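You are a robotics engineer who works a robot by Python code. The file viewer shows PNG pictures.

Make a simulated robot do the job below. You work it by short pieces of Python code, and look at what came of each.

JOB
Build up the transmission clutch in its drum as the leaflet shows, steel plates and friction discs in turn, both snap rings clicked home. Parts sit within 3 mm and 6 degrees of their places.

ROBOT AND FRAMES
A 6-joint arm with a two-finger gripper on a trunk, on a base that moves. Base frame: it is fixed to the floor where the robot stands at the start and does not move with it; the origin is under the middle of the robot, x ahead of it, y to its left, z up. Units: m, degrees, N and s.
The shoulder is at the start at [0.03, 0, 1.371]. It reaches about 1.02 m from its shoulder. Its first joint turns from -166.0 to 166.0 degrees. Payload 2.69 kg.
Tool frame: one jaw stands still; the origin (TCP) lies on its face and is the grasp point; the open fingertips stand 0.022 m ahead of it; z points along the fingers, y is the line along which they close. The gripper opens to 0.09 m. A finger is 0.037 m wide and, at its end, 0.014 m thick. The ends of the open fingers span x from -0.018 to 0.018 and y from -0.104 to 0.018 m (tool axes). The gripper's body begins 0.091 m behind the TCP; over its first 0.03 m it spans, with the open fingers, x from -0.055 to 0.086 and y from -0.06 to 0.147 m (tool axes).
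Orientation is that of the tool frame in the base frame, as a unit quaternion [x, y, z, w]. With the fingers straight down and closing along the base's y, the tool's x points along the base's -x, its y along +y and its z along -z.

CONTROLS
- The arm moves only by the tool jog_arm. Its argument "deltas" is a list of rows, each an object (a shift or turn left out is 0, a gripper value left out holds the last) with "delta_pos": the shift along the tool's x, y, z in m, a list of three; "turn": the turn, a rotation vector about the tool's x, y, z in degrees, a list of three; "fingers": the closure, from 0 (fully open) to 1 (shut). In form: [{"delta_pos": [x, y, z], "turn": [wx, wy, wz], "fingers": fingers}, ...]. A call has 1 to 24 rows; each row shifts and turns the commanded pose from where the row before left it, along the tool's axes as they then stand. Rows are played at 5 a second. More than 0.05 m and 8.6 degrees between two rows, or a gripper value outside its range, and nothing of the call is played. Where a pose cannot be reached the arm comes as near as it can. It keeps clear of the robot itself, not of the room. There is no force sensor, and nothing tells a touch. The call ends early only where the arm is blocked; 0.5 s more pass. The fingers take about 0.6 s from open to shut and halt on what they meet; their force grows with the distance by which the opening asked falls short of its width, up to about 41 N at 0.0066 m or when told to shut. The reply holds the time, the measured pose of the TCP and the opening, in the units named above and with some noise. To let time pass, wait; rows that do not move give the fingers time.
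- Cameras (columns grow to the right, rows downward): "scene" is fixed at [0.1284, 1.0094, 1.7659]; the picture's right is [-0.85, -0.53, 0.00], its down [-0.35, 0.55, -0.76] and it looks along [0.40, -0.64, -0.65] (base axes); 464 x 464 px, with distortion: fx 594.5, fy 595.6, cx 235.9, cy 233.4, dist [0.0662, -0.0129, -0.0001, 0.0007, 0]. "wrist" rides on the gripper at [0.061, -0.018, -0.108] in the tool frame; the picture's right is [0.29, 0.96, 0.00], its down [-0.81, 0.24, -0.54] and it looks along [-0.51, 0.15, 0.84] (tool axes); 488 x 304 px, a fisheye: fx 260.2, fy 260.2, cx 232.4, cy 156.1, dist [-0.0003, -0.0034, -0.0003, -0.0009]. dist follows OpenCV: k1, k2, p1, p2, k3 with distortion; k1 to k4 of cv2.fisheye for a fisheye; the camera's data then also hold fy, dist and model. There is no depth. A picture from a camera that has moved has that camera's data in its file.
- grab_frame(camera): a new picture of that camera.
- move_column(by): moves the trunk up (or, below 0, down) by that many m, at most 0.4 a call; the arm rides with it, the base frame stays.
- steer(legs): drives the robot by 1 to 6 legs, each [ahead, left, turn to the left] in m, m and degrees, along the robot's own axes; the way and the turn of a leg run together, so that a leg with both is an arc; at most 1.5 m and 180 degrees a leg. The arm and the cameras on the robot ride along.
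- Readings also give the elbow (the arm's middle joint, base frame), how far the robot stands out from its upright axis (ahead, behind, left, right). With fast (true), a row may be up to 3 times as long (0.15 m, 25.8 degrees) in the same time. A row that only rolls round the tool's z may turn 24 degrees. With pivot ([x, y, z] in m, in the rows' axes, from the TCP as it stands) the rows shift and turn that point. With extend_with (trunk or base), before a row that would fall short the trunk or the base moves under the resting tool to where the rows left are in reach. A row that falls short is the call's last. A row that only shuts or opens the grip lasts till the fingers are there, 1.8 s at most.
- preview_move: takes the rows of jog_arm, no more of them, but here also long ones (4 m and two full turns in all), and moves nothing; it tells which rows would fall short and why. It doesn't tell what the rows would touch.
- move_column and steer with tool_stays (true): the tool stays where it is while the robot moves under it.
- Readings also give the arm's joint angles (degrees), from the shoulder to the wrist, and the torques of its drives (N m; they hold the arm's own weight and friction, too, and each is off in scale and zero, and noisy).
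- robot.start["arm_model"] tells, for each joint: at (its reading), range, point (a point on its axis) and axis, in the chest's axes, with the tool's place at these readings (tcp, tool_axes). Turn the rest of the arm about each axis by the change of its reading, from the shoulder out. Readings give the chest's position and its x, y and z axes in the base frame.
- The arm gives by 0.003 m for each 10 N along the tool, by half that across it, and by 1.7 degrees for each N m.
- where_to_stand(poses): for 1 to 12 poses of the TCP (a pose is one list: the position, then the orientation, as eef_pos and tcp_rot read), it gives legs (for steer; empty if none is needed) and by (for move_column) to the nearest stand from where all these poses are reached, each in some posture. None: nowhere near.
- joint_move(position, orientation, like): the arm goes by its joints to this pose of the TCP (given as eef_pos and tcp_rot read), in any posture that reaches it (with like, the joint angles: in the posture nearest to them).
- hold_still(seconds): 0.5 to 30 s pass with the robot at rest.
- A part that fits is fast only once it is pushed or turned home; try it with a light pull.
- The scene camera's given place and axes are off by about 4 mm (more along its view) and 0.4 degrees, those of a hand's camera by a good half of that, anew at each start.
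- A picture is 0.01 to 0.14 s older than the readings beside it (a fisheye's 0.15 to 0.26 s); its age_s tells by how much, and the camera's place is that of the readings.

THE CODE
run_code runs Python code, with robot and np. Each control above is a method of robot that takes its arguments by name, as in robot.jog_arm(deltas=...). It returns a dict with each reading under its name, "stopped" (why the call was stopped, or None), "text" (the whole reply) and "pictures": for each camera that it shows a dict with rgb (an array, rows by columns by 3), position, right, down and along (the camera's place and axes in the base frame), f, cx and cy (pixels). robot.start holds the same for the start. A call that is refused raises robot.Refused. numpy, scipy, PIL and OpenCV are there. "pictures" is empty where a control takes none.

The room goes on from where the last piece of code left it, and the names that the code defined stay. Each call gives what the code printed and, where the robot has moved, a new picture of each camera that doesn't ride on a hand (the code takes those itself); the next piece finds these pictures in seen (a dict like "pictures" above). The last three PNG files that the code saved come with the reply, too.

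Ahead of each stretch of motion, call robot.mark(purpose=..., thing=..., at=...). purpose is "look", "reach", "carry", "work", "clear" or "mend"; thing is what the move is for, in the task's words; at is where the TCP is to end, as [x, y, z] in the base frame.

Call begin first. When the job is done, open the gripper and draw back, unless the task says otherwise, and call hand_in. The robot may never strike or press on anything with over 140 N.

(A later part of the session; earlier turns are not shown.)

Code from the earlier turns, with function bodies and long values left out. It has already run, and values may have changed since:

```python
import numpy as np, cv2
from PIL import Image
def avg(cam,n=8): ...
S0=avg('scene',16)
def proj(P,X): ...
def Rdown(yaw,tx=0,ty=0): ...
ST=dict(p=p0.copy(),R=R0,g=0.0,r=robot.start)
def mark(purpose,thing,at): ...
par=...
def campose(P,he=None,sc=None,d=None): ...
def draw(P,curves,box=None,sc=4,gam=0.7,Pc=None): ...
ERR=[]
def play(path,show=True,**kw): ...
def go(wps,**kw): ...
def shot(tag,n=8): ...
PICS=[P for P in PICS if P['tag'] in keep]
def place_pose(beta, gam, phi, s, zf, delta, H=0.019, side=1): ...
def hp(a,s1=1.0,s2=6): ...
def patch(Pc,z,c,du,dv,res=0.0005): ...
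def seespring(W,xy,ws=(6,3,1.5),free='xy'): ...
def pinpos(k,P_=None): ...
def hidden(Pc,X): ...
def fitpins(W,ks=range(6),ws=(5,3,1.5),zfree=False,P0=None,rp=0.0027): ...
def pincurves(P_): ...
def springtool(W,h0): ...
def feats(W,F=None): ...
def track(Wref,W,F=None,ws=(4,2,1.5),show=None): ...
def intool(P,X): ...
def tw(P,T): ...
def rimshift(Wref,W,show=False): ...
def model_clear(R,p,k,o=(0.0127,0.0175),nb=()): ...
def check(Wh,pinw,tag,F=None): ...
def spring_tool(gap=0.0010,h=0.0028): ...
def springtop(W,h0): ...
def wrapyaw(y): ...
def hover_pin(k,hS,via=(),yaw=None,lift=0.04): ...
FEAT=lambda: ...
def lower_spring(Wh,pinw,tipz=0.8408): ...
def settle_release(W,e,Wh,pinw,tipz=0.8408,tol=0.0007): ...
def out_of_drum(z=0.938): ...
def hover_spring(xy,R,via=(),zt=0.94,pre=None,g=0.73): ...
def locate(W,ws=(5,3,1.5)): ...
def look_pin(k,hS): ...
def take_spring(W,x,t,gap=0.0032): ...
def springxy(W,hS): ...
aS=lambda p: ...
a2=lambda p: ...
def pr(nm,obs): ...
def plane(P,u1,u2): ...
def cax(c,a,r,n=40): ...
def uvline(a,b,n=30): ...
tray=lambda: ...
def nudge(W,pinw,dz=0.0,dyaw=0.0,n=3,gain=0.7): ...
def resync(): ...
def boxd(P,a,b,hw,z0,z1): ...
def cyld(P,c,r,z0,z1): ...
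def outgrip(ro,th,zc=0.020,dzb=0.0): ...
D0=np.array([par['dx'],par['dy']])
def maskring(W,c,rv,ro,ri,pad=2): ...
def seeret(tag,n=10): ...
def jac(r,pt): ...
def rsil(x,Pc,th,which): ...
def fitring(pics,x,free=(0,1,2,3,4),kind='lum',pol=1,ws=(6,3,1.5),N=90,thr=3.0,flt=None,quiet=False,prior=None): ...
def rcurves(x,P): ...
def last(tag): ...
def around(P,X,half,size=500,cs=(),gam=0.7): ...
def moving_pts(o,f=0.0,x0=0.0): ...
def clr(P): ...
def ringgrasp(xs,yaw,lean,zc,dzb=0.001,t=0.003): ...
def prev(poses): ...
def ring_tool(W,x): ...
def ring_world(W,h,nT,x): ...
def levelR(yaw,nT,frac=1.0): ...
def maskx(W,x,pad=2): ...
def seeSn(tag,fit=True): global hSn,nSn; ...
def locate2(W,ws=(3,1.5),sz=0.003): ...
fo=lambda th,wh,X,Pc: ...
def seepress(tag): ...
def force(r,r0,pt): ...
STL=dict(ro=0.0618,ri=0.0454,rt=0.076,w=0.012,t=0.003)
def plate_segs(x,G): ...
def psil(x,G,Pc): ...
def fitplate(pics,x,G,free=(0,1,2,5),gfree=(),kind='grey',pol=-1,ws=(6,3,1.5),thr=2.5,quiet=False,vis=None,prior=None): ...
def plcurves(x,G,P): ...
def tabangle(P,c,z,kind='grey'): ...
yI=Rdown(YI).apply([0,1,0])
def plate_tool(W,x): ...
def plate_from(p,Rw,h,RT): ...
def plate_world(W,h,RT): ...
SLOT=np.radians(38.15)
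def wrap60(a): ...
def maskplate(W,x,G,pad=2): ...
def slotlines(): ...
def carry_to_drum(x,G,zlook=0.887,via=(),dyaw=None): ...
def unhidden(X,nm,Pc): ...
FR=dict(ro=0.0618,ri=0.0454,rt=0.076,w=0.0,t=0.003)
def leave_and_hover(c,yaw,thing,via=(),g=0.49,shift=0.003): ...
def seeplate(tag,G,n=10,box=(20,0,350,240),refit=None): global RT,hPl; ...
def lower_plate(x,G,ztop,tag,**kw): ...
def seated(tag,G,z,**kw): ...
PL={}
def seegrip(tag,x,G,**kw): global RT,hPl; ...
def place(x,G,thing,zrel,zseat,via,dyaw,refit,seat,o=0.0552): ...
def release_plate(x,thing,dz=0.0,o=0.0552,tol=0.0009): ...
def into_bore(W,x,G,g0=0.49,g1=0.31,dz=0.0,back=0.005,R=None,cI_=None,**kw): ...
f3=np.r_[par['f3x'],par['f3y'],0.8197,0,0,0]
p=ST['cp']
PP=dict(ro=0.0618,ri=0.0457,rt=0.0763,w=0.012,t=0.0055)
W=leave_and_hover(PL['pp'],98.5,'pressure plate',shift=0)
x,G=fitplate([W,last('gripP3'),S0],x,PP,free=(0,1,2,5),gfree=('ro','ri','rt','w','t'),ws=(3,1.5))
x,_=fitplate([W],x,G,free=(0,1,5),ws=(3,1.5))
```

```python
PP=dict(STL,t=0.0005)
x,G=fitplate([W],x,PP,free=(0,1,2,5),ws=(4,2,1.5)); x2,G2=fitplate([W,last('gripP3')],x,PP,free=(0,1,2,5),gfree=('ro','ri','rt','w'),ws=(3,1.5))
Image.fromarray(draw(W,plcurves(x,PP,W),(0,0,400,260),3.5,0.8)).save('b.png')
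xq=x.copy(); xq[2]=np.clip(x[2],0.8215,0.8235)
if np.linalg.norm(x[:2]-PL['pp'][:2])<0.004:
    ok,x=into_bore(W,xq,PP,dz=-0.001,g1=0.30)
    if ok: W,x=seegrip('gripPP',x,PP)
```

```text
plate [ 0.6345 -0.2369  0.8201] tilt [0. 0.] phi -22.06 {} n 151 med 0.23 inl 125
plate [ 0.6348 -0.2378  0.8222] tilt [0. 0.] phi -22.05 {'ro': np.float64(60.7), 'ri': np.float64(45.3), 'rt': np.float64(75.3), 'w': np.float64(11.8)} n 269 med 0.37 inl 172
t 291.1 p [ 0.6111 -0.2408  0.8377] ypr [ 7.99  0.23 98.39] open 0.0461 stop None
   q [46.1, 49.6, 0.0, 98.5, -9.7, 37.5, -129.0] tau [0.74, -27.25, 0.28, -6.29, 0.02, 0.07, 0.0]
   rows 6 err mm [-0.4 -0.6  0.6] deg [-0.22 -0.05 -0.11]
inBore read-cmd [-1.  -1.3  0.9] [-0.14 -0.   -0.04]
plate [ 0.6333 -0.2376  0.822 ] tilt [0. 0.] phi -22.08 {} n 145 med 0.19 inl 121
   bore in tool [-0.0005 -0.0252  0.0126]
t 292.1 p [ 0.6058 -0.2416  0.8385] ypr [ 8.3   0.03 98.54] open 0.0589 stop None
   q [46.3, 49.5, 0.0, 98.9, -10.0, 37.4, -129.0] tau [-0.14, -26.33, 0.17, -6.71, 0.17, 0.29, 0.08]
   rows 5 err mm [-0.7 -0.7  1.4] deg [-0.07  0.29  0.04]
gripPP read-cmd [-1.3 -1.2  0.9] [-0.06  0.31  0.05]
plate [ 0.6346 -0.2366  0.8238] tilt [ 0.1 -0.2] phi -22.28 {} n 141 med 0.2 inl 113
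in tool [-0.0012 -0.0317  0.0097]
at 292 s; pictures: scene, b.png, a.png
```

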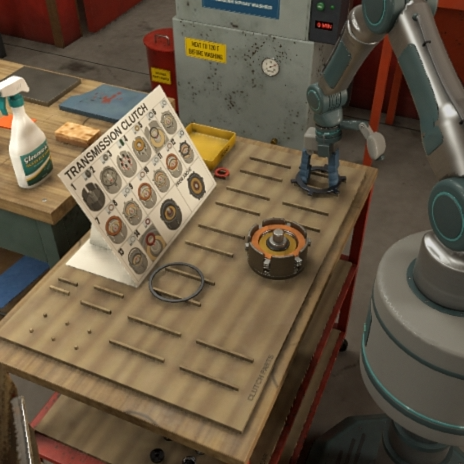

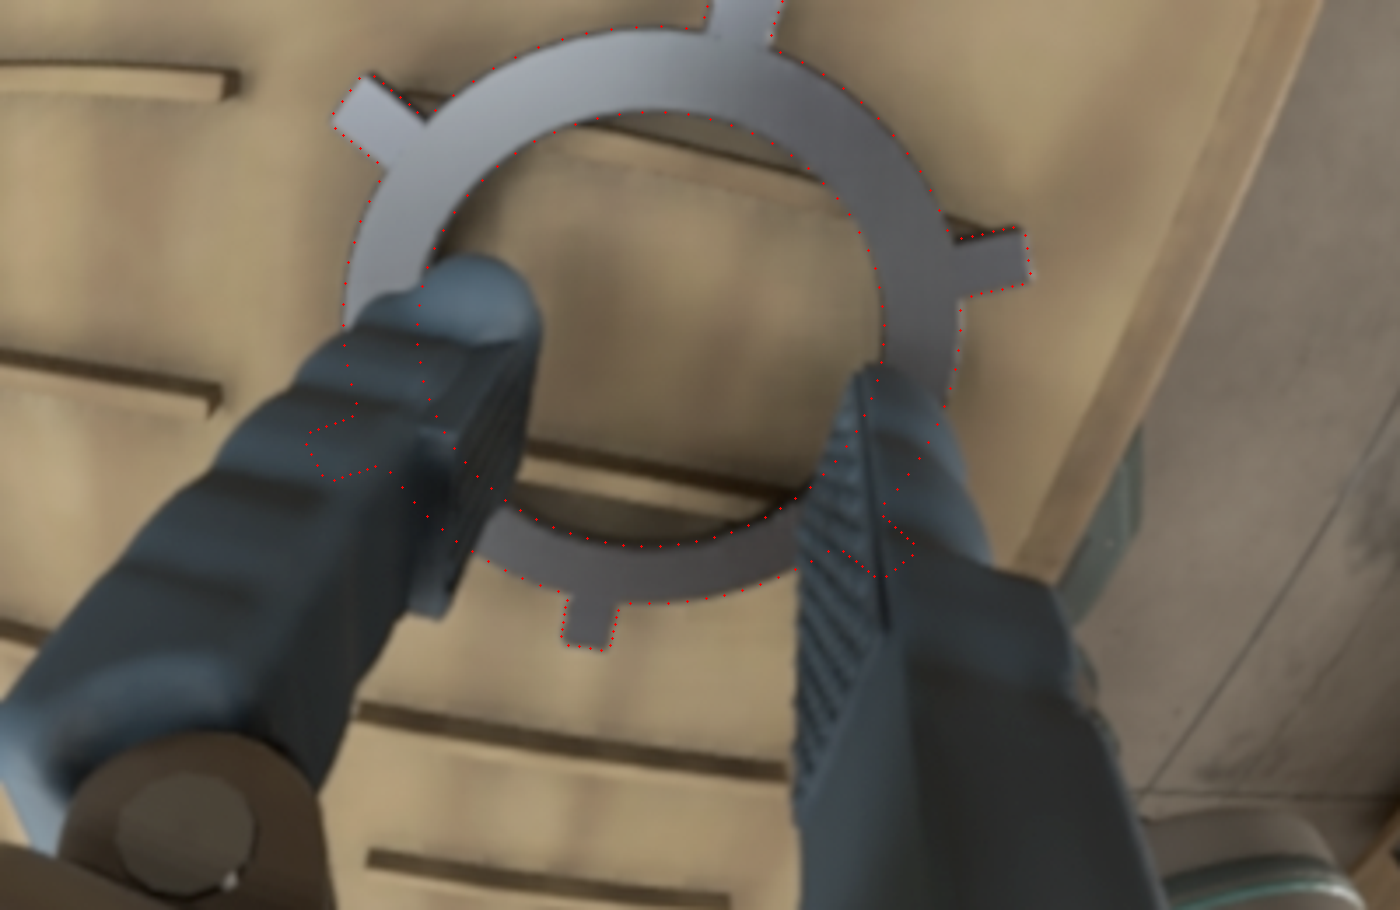

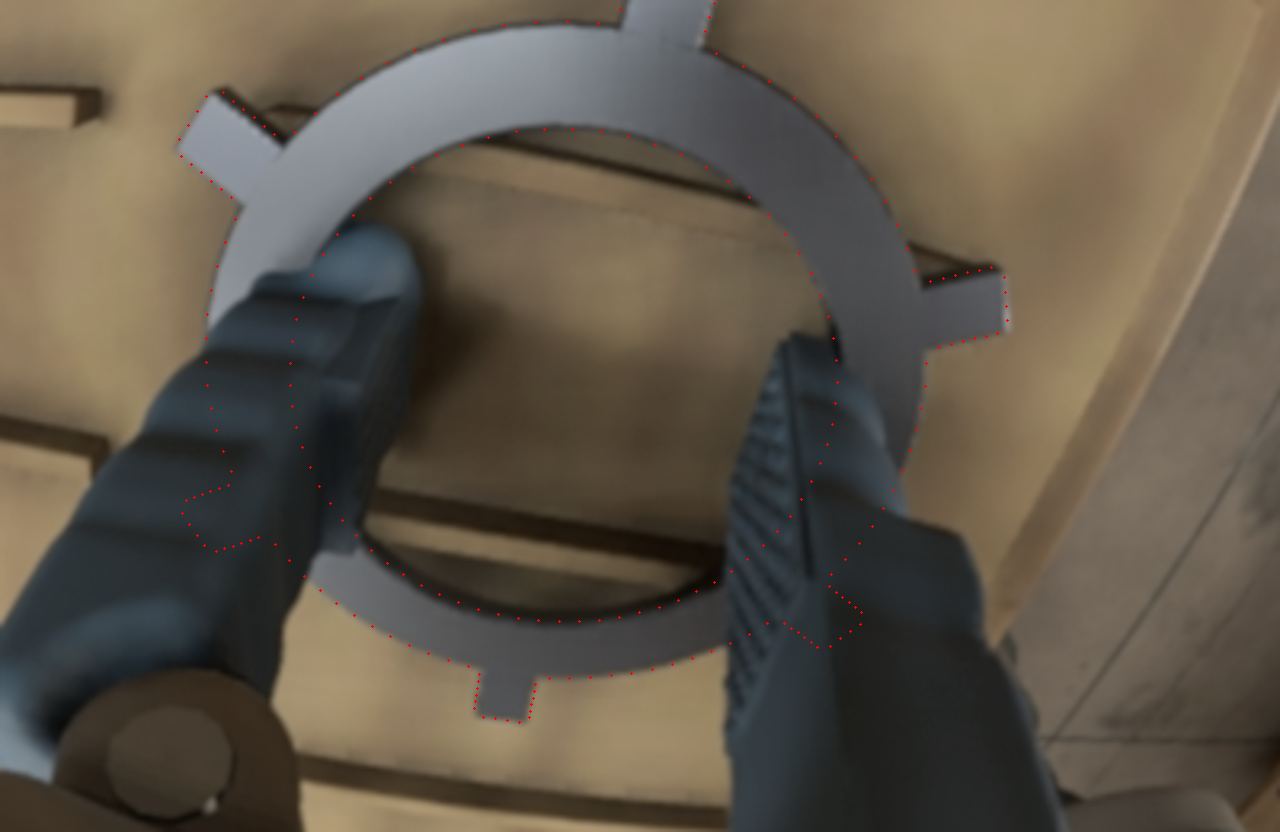

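```python
p=ST['cp']
W,xa=place(x,PP,'pressure plate',0.8742,0.8675,[(p+[0,0,0.04],),(p+[-0.01,0.08,0.1],)],wrap60(SLOT-x[5]),dict(kind='grey'),dict(kind='grey'))
```

```text
t 295.7 p [0.5553 0.0831 0.8999] ypr [ 7.9   0.12 98.87] open 0.0589 stop None
   q [11.9, 28.4, 0.0, 132.4, -4.6, 26.9, -99.0] tau [0.87, -19.17, -0.15, -4.98, 0.21, 0.14, -0.02]
   rows 16 err mm [-0.3  0.3 -1.2] deg [-0.1  -0.12 -0.06]
over read-cmd [-0.7  0.3 -0.9] [-0.15 -0.05 -0.02]
plate [0.5846 0.089  0.8859] tilt [-0.1 -0.5] phi -21.94 {} n 127 med 0.28 inl 87
   shift in grip mm [-0.2 -0.2  0.2] [-0.1  0.   0. ]
locate d [0.3 0.3 0.7] n [13, 38, 80] med 0.56
locate2 d [0.4 0.  1.1] [-0.01 -0.01  0.  ] n [10, 42, 50] med 0.41
part [0.5848 0.0889 0.8872] target-part mm [ 0.3 -0.3] tab err deg 0.07 tilt [-0.  -0.6]
t 296.6 p [0.5563 0.0831 0.8876] ypr [ 7.9   0.12 98.87] open 0.0589 stop None
   q [11.9, 30.3, 0.0, 132.2, -4.8, 25.2, -98.8] tau [0.53, -20.14, -0.34, -3.87, 0.09, 0.17, 0.02]
   rows 3 err mm [ 0.4  0.6 -1.6] deg [-0.1  -0.12 -0.11]
in read-cmd [ 0.  -0.2 -1.5] [-0.19 -0.01 -0.04]
plate [0.5855 0.0884 0.8737] tilt [-0.1 -0.7] phi -21.96 {} n 116 med 0.34 inl 73
   shift in grip mm [-0.3 -0.1 -0.1] [0.1 0.  0.1]
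locate d [-0.2  0.8  1.2] n [57, 50, 80] med 0.59
locate2 d [-0.3  0.7  1.6] [0.   0.02 0.  ] n [71, 49, 50] med 0.41
part [0.5851 0.0887 0.8752] target-part mm [-0.  -0.1] tab err deg 0.03 tilt [-0.1 -0.5]
t 298.0 p [0.5576 0.0827 0.8904] ypr [ 7.75  0.29 98.88] open 0.056 stop None
   q [11.9, 30.2, 0.0, 132.0, -4.6, 25.1, -99.0] tau [-0.18, -19.24, 0.31, -4.48, 0.01, 0.15, 0.09]
   rows 4 err mm [-1.2 -0.3  1.2] deg [-0.25 -0.29 -0.1 ]
rel read-cmd [-1.  -0.4  0.6] [-0.18 -0.27 -0.05]
locate d [-0.2  0.9 -1. ] n [57, 56, 80] med 0.45
locate2 d [-0.3  0.9 -1. ] [0.   0.02 0.  ] n [71, 50, 50] med 0.38
plate [0.5852 0.0891 0.8685] tilt [-3.9  1.5] phi 37.71 {} n 100 med 0.28 inl 73
at 298 s; pictures: scene, a.png, b.png
```

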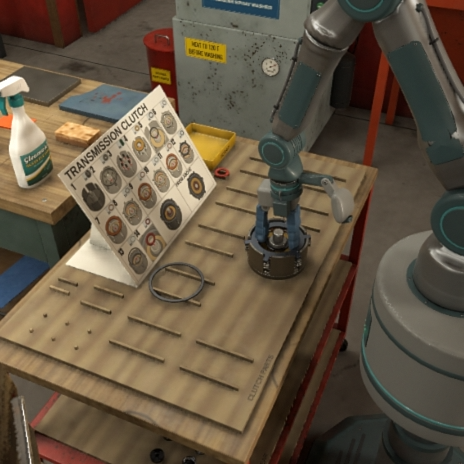

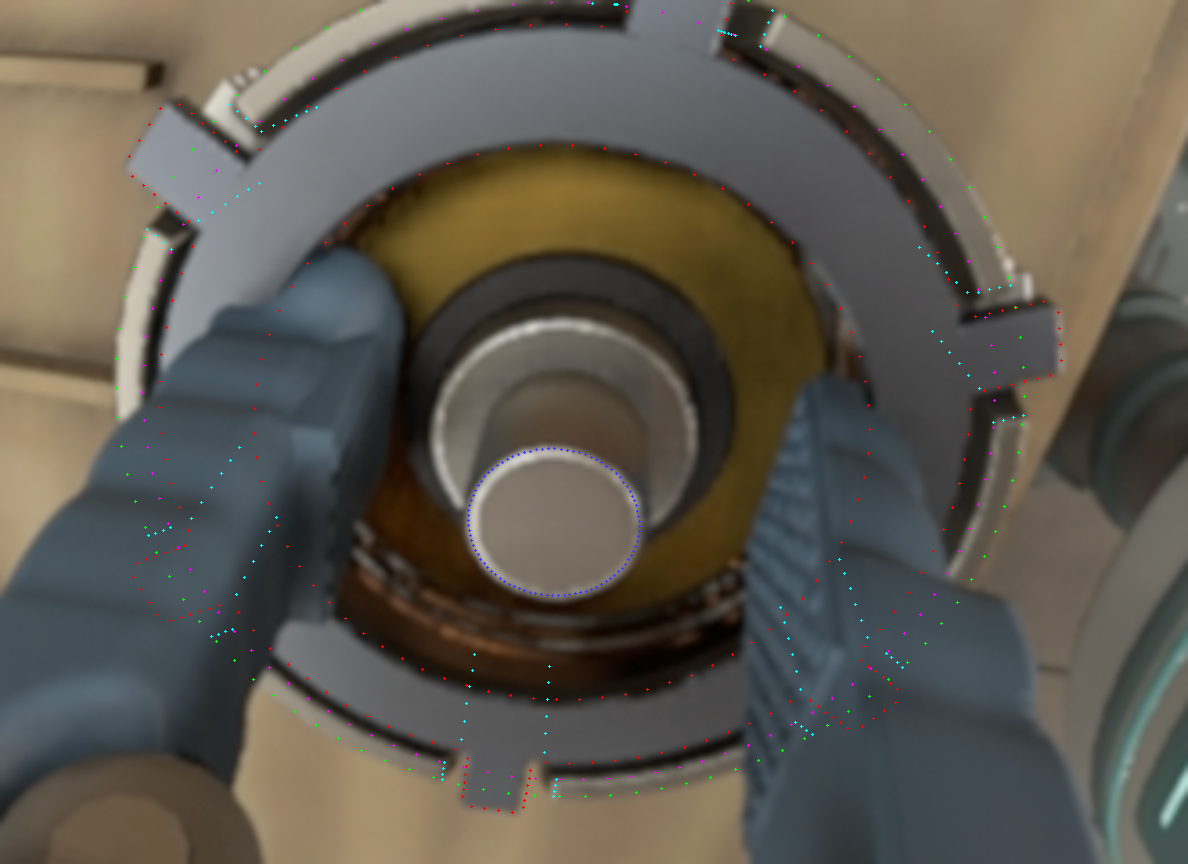

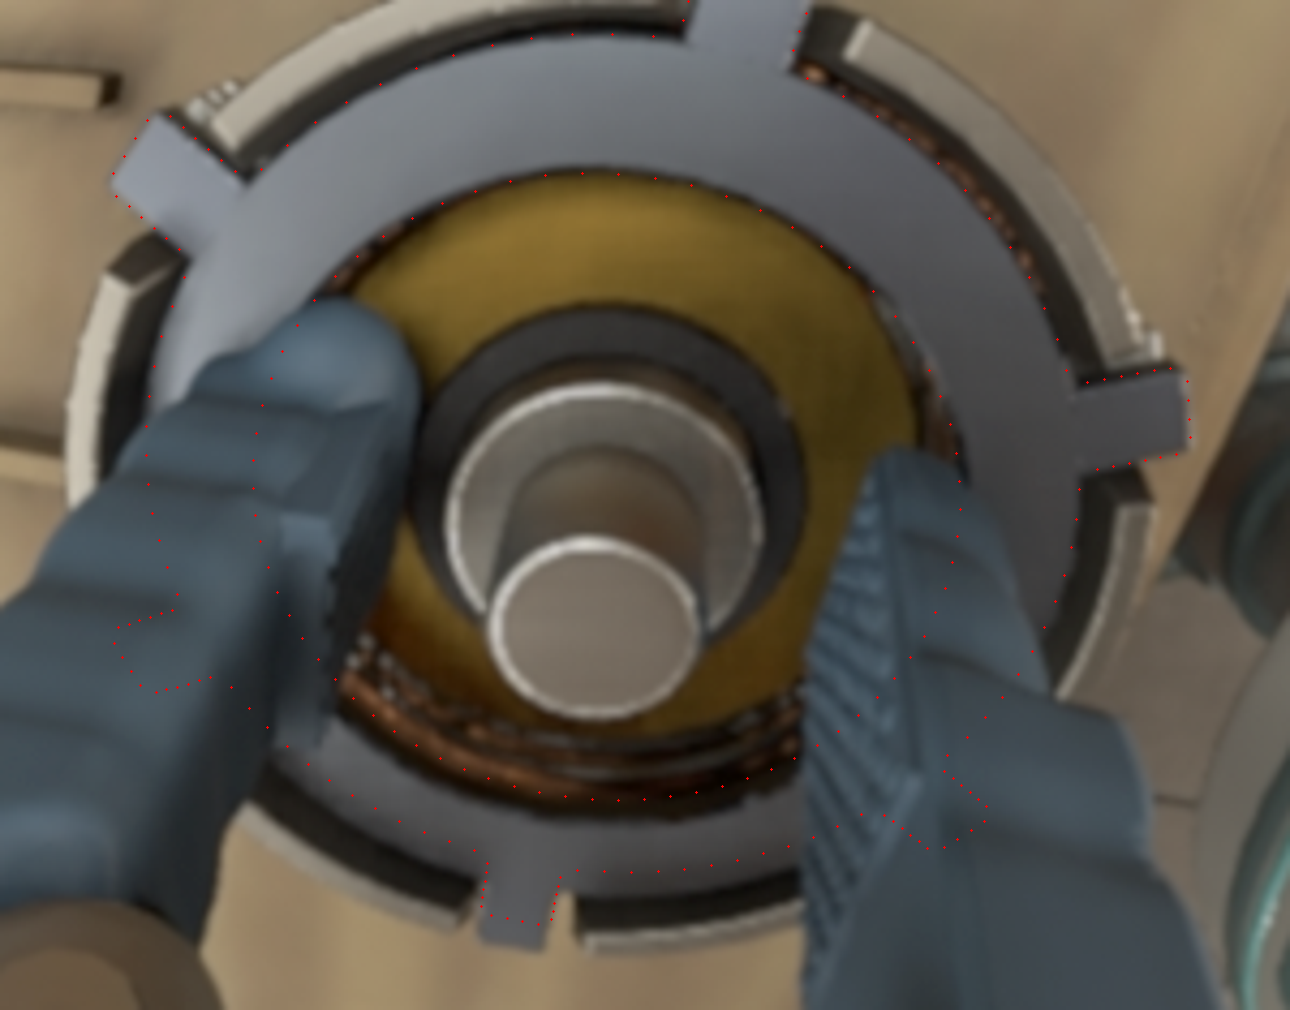

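```python
for z0 in (0.869,0.872,0.875):
    xa,_=fitplate([W],np.r_[0.585,0.0895,z0,0,0,SLOT],PP,free=(0,1,2,3,4,5),ws=(3,2,1.5),vis=unhidden,prior=[.05,.05,.05,.2,.2,.05],kind='grey')
print(force(ST['r'],[0.5,-19.3,0,-4.55,0.09,0.2,0.04],[*D0,0.87]))
Image.fromarray(draw(W,plcurves(xa,PP,W),(40,0,340,235),4.3,0.8)).save('b.png')
```

```text
plate [0.5853 0.0892 0.8705] tilt [-0.9  1.9] phi 37.46 {} n 108 med 0.36 inl 70
plate [0.5853 0.0892 0.8704] tilt [-0.9  2. ] phi 37.47 {} n 109 med 0.38 inl 73
plate [0.5854 0.0891 0.8738] tilt [4.2 2.7] phi 37.22 {} n 95 med 0.35 inl 60
[-0.2 -0.2  0.5]
at 298 s; pictures: b.png
```

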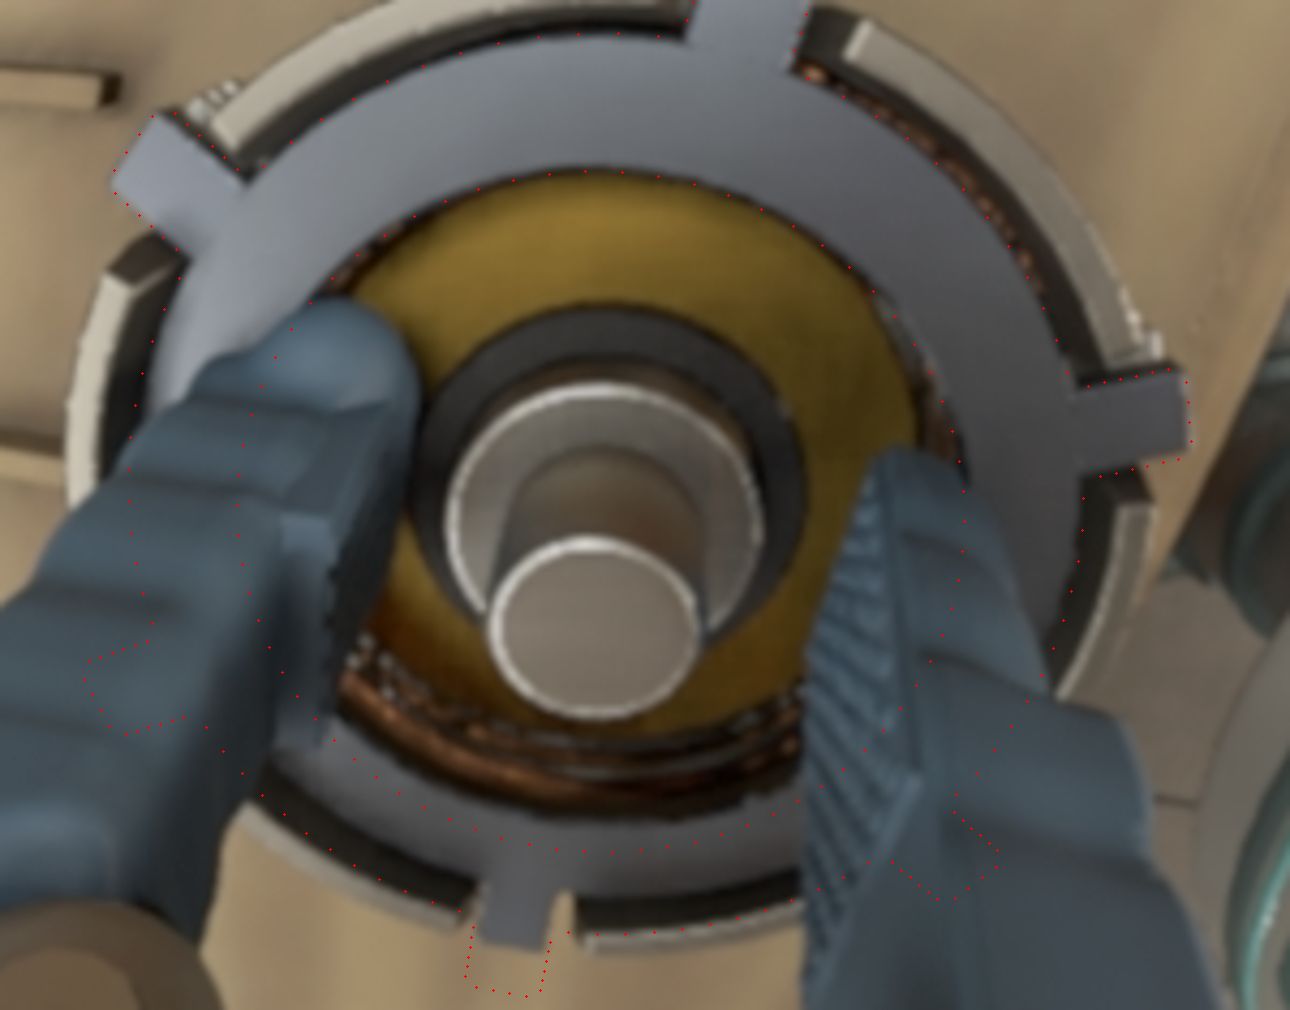

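```python
p=ST['cp']; R=ST['cR']; y0=R.apply([0,1,0])*[1,1,0]; g=1-0.0505/0.09
play([(p-0.0015*y0+[0,0,0.0005],R,g),(p-0.003*y0+[0,0,0.001],R,g),(p-0.003*y0+[0,0,0.001],R,g)])
W,xa=seated('relPP',PP,0.8685,kind='grey')
```

```text
t 299.7 p [0.5616 0.0847 0.8904] ypr [ 7.98  0.19 98.87] open 0.0504 stop None
   q [11.7, 30.4, 0.0, 131.2, -4.4, 26.0, -99.0] tau [0.78, -18.74, -0.21, -5.51, 0.18, 0.19, -0.01]
   rows 3 err mm [-0.2  1.2  0.2] deg [-0.19 -0.05 -0.11]
relPP read-cmd [-0.4  0.3 -0.3] [-0.13  0.01 -0.07]
locate d [-1.2  1.1 -0.4] n [58, 53, 80] med 0.5
locate2 d [-1.3  1.  -0.4] [-0.    0.02  0.  ] n [73, 48, 50] med 0.34
plate [0.5857 0.0886 0.8669] tilt [-2.8  0.4] phi 38.23 {} n 92 med 0.36 inl 61
at 300 s; pictures: scene, b.png
```

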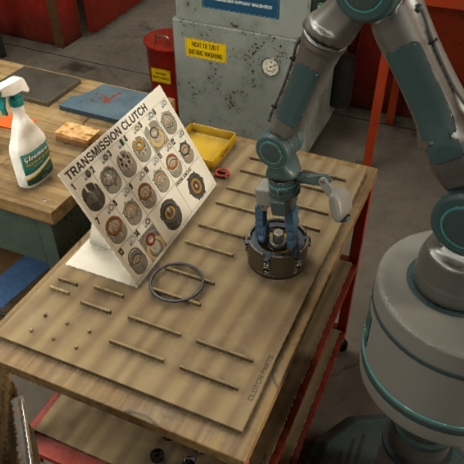

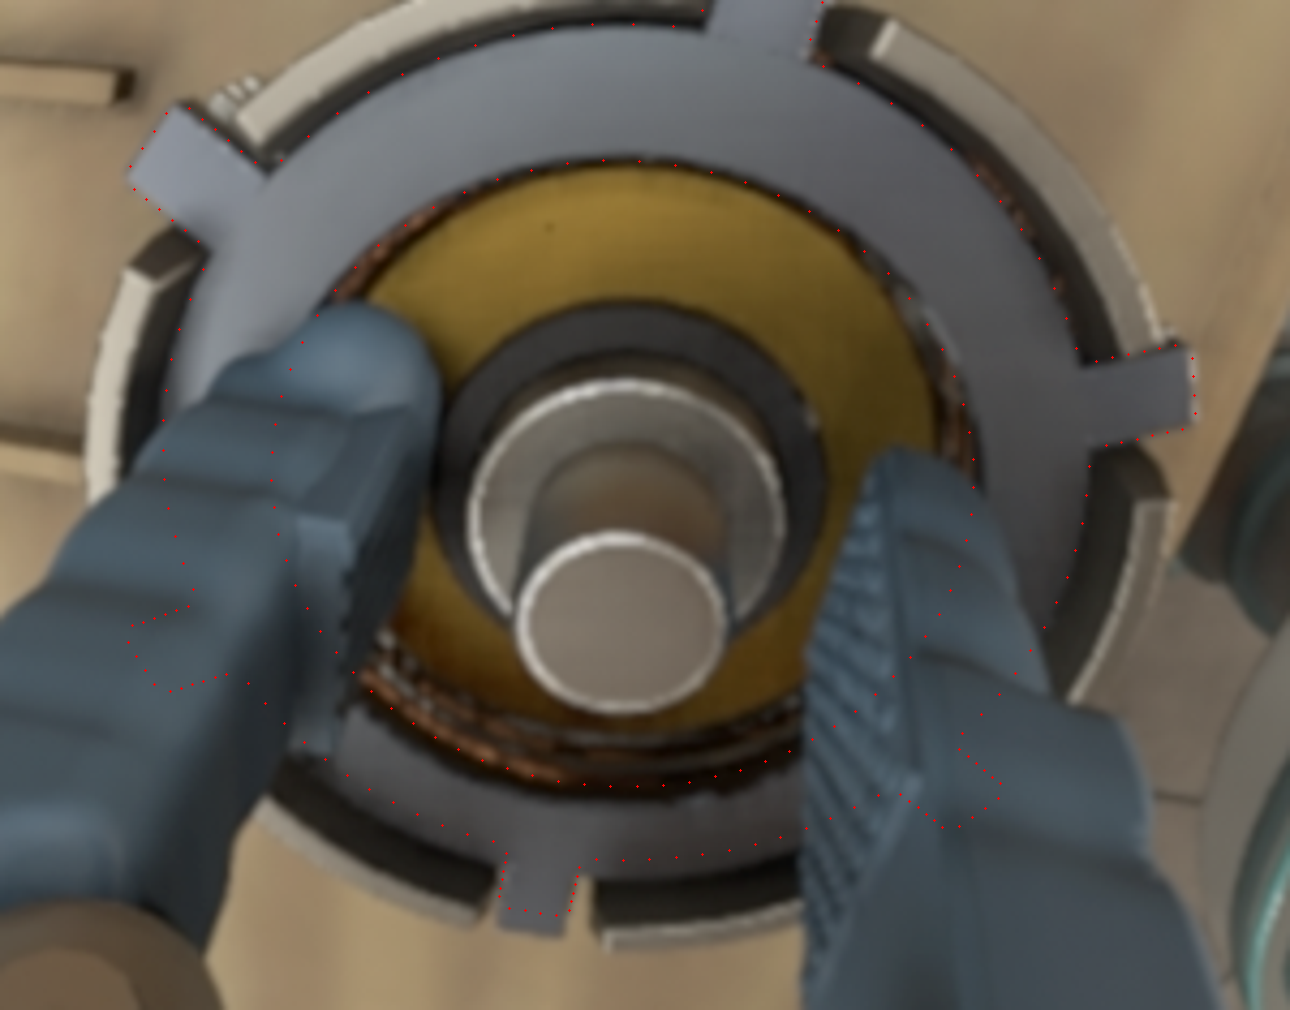

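```python
xa,_=fitplate([W],np.r_[0.5855,0.0888,0.8685,0,0,SLOT],PP,free=(0,1,2,3,4,5),ws=(2,1.5,1.5),vis=unhidden,prior=[.05,.05,.05,.2,.2,.05],kind='lum',pol=0)
xa,_=fitplate([W],np.r_[0.5855,0.0888,0.8685,0,0,SLOT],PP,free=(0,1,2,3,4,5),ws=(2,1.5,1.5),vis=unhidden,prior=[.05,.05,.05,.2,.2,.05],kind='grey')
Image.fromarray(draw(W,plcurves(xa,PP,W),(40,0,340,235),4.3,0.8)).save('b.png')
Sn=avg('scene',16); hv=[P for P in PICS if P['tag'] in('hovPl','inBore','gripF2','hovP1','liftP1','hovR','afterSteer')]
for P in hv: print(P['tag'],P['pe'].round(3),proj(campose(P),[0.7335,0.281,0.82]).round(0))
xb=np.r_[0.7335,0.281,0.8205,0,0,0.0615,0.056,0.004]
xb=fitring([Sn],xb,free=(0,1),kind='grey',pol=-1,ws=(8,4)); xb=fitring([Sn],xb,free=(0,1,3,4),kind='grey',pol=-1,ws=(4,3))
Image.fromarray(np.hstack([around(Sn,xb[:3],40,760,rcurves(xb,Sn),0.8),around(Sn,xb[:3],40,760,[],0.8)])).save('a.png')
```

```text
plate [0.5854 0.0888 0.8681] tilt [ 0.5 -0.2] phi 37.76 {} n 130 med 0.24 inl 90
plate [0.5857 0.0884 0.8685] tilt [-0.2  0.4] phi 38.12 {} n 94 med 0.4 inl 55
hovR [0.884 0.408 0.88 ] [[  4. 188.]]
hovP1 [0.676 0.434 0.875] [[ 243. -131.]]
liftP1 [0.671 0.433 0.881] [[ 233. -130.]]
hovPl [0.528 0.457 0.876] [[ -6. 207.]]
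afterSteer [ 0.585 -0.086  0.945] [[ 55. 256.]]
hovPl [0.726 0.1   0.876] [[148. 254.]]
gripF2 [0.721 0.097 0.836] [[140. 286.]]
hovPl [ 0.764 -0.222  0.877] [[138. 335.]]
inBore [ 0.766 -0.221  0.837] [[139. 352.]]
hovPl [ 0.742 -0.063  0.876] [[139. 309.]]
inBore [ 0.745 -0.063  0.837] [[139. 331.]]
hovPl [ 0.61  -0.243  0.879] [[ 67. 320.]]
inBore [ 0.61  -0.241  0.838] [[ 64. 338.]]
ring [0.7348 0.2796 0.8205] tilt [0. 0.] ro ri t [61.5 56.   4. ] n 175 med 0.22 inl 149
ring [0.7348 0.2796 0.8205] tilt [0.6 0.3] ro ri t [61.5 56.   4. ] n 175 med 0.21 inl 153
at 300 s; pictures: b.png, a.png
```

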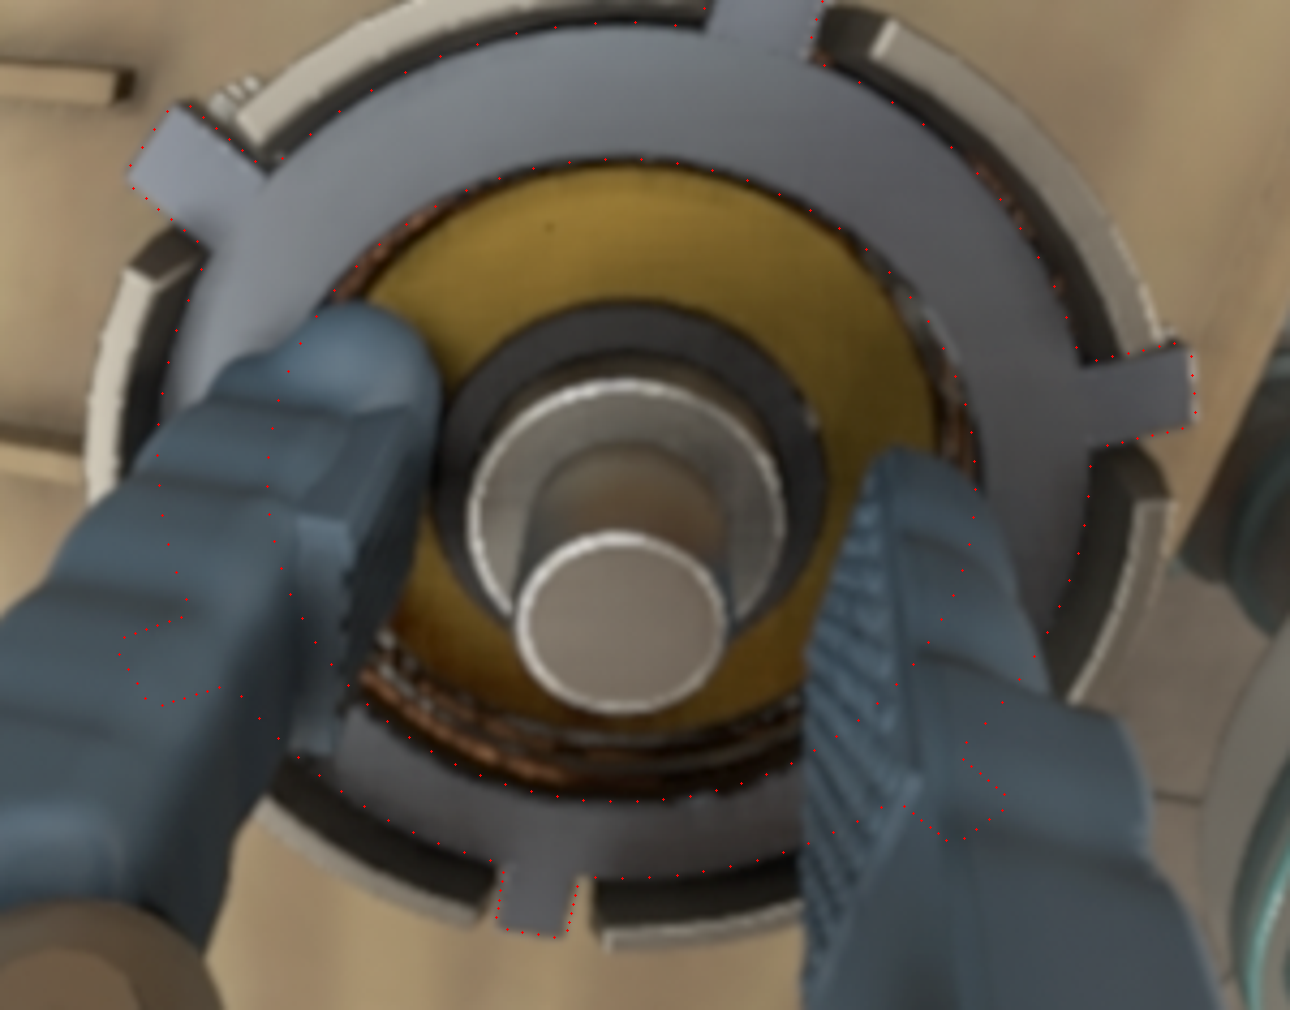

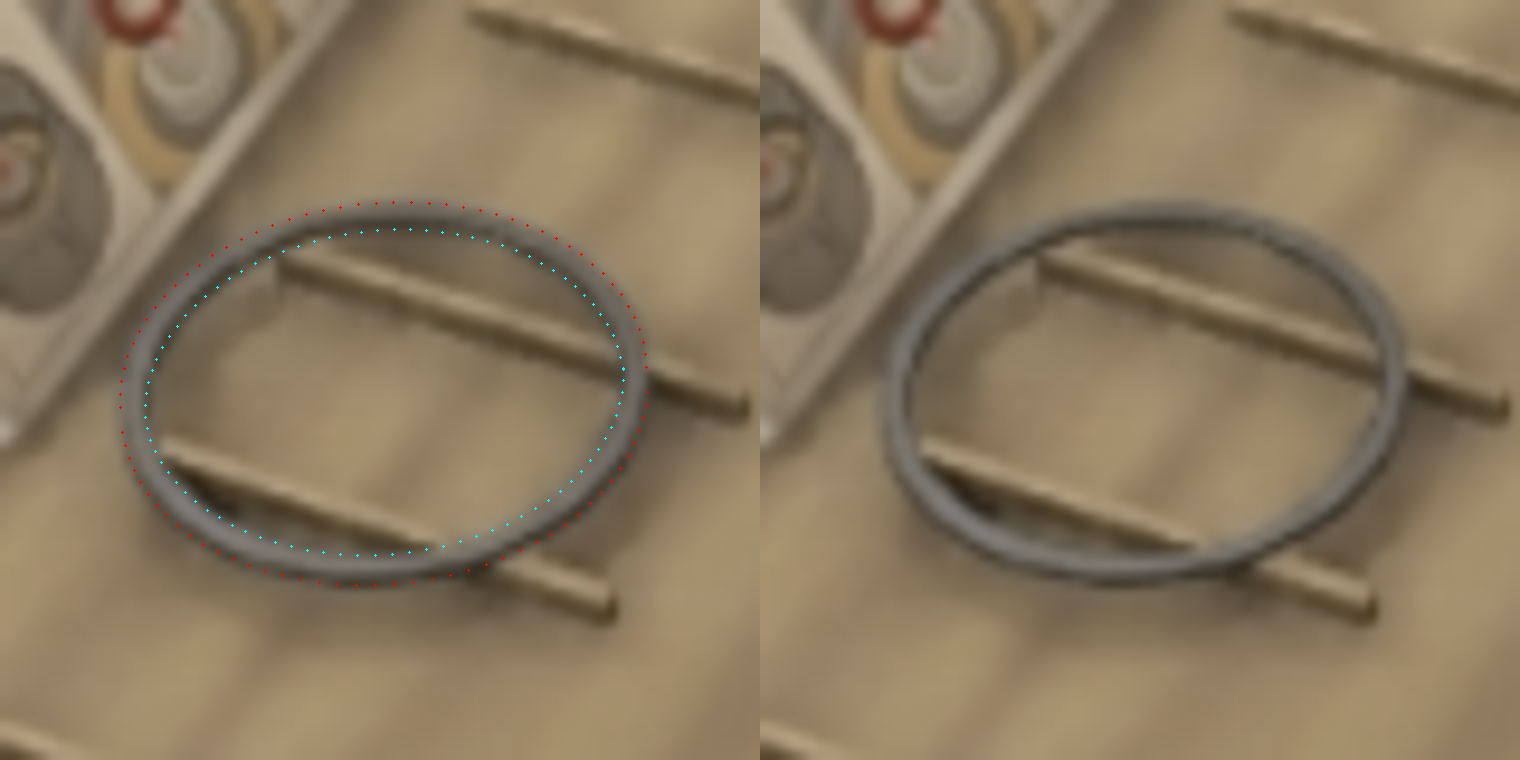

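```python
cB=np.array([0.0,-0.0417,0.0089]); RB=Rdown(98.5,-10.5); pB=xb[:3]-RB.apply(cB); p=ST['cp']; gB0=1-0.068/0.09
mark('reach','large snap ring',pB)
go([(np.r_[p[:2],0.928],),(np.r_[p[:2]*0.7+pB[:2]*0.3,0.935],None,gB0),(pB-0.005*yI+[0,0,0.075],RB),(pB-0.005*yI+[0,0,0.035],)],v=0.2,acc=0.4,blend=0.012,w=40)
W=shot('hovB',12); W['d']=np.zeros(6)
xb[3:5]=0; xb1=fitring([W],xb,free=(0,1),kind='lum',ws=(6,3))
xb2=fitring([W,hv[5],Sn],xb1,free=range(8),kind='lum',ws=(3,1.5))
xb3=fitring([W],xb2,free=(0,1,5,6,7),kind='lum',ws=(2,1.5)); print(intool(W,xb3[:3]))
Image.fromarray(draw(W,rcurves(xb3,W),(20,0,360,230),4.3,0.8)).save('a.png')
```

```text
t 303.0 p [0.702  0.2748 0.8723] ypr [10.32 -0.2  98.53] open 0.0683 stop None
   q [-9.0, 46.0, 0.0, 99.1, 2.1, 44.9, -83.6] tau [0.67, -26.81, -0.19, -7.25, 0.2, 0.39, 0.01]
   rows 11 err mm [1.2 0.3 0.4] deg [ 0.23 -0.15  0.03]
hovB read-cmd [ 0.7 -0.5  0.7] [ 0.19 -0.16  0.05]
ring [0.7336 0.2809 0.8205] tilt [0. 0.] ro ri t [61.5 56.   4. ] n 118 med 0.43 inl 68
ring [0.7336 0.2814 0.8174] tilt [-0.5  0.4] ro ri t [63.5 55.9  1. ] n 388 med 0.43 inl 238
ring [0.7336 0.2815 0.8174] tilt [-0.5  0.4] ro ri t [63.6 56.3  1.5] n 112 med 0.19 inl 101
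[-0.0025 -0.0422  0.0484]
at 303 s; pictures: scene, a.png
```

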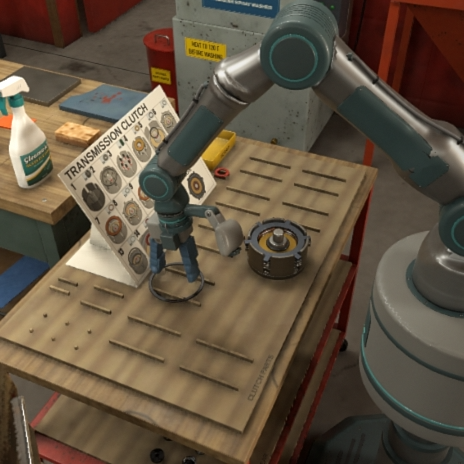

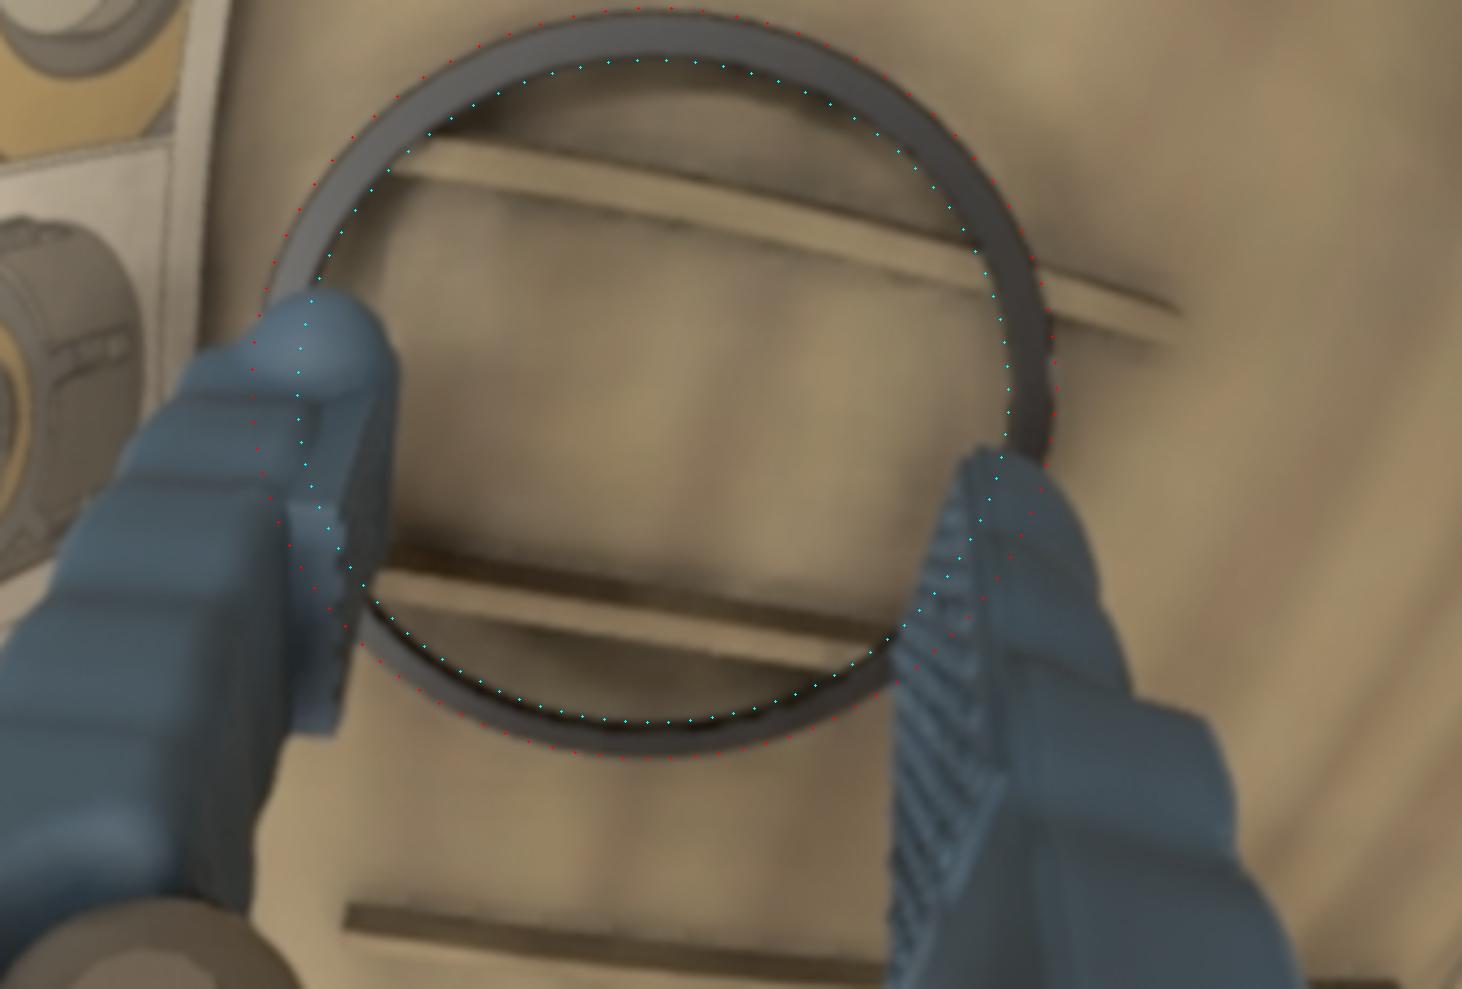

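```python
BG=dict(ro=0.0626,ri=0.0554,rt=0.07,w=0.0,t=0.002); cB=np.array([0.0,-0.0408,0.0093]); KB=dict(kind='lum',pol=1)
x=np.r_[0.7336,0.2812,0.8200,0,0,0]; x,_=fitplate([W],x,BG,free=(0,1),ws=(3,1.5),**KB)
R=ST['cR']; off=(W['pe']-W['cp'])*0.6; p1=x[:3]-R.apply(cB)-off*[1,1,0]; p0=p1-0.005*yI
go([(p0+[0,0,0.018],),(p0,)],v=0.06,acc=0.2,blend=0.003)
W=shot('inB',10); W['d']=np.zeros(6); x,_=fitplate([W],x,BG,free=(0,1,2),ws=(5,3,1.5),prior=[.05,.05,.5,.5,.5,.05],**KB); h=intool(W,x[:3]); print(h)
Image.fromarray(draw(W,plcurves(x,BG,W),(0,0,380,260),3.8,0.8)).save('b.png')
if abs(ERR[-1][2])<3:
    xv=R.apply([1,0,0]); ex=h[0]-cB[0]; p1=p1+xv*(np.clip(ex,-.003,.003) if abs(ex)>0.0006 else 0); gB1=1-0.083/0.09
    play([((p0+p1)/2+0.5*xv*((p1-p0)@xv),R,gB0),(p1,R,gB0)]+[(p1,R,gB1)]*4)
    W,x=seegrip('gripB',x,BG,**KB)
```

```text
plate [0.7337 0.2804 0.82  ] tilt [0. 0.] phi 0.0 {} n 93 med 0.19 inl 82
t 304.4 p [0.7007 0.2729 0.8393] ypr [10.15 -0.19 98.53] open 0.0683 stop None
   q [-8.9, 49.6, 0.0, 98.8, 2.2, 41.5, -83.8] tau [-0.33, -25.61, -0.16, -5.8, 0.05, 0.04, -0.09]
   rows 5 err mm [ 0.4 -2.9  2.7] deg [ 0.24 -0.31  0.03]
inB read-cmd [-0.2 -2.9  1.8] [ 0.14 -0.3   0.  ]
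plate [0.7333 0.2801 0.8193] tilt [0. 0.] phi 0.0 {} n 90 med 0.19 inl 78
[-0.0022 -0.0369  0.0127]
t 310.4 p [0.6949 0.2769 0.8387] ypr [10.52  0.29 98.34] open 0.0774 stop None
   q [-9.4, 49.4, 0.0, 99.5, 2.1, 41.4, -83.0] tau [0.16, -24.97, -0.28, -6.86, 0.24, 0.02, -0.03]
   rows 6 err mm [-0.1 -0.3  2.1] deg [-0.29 -0.02 -0.16]
gripB read-cmd [-0.7 -0.9  1.6] [-0.25 -0.04 -0.11]
plate [0.7319 0.2819 0.8207] tilt [-0.5 -0.4] phi 0.0 {} n 83 med 0.15 inl 79
in tool [-0.0001 -0.0406  0.0103]
at 310 s; pictures: scene, b.png, a.png
```

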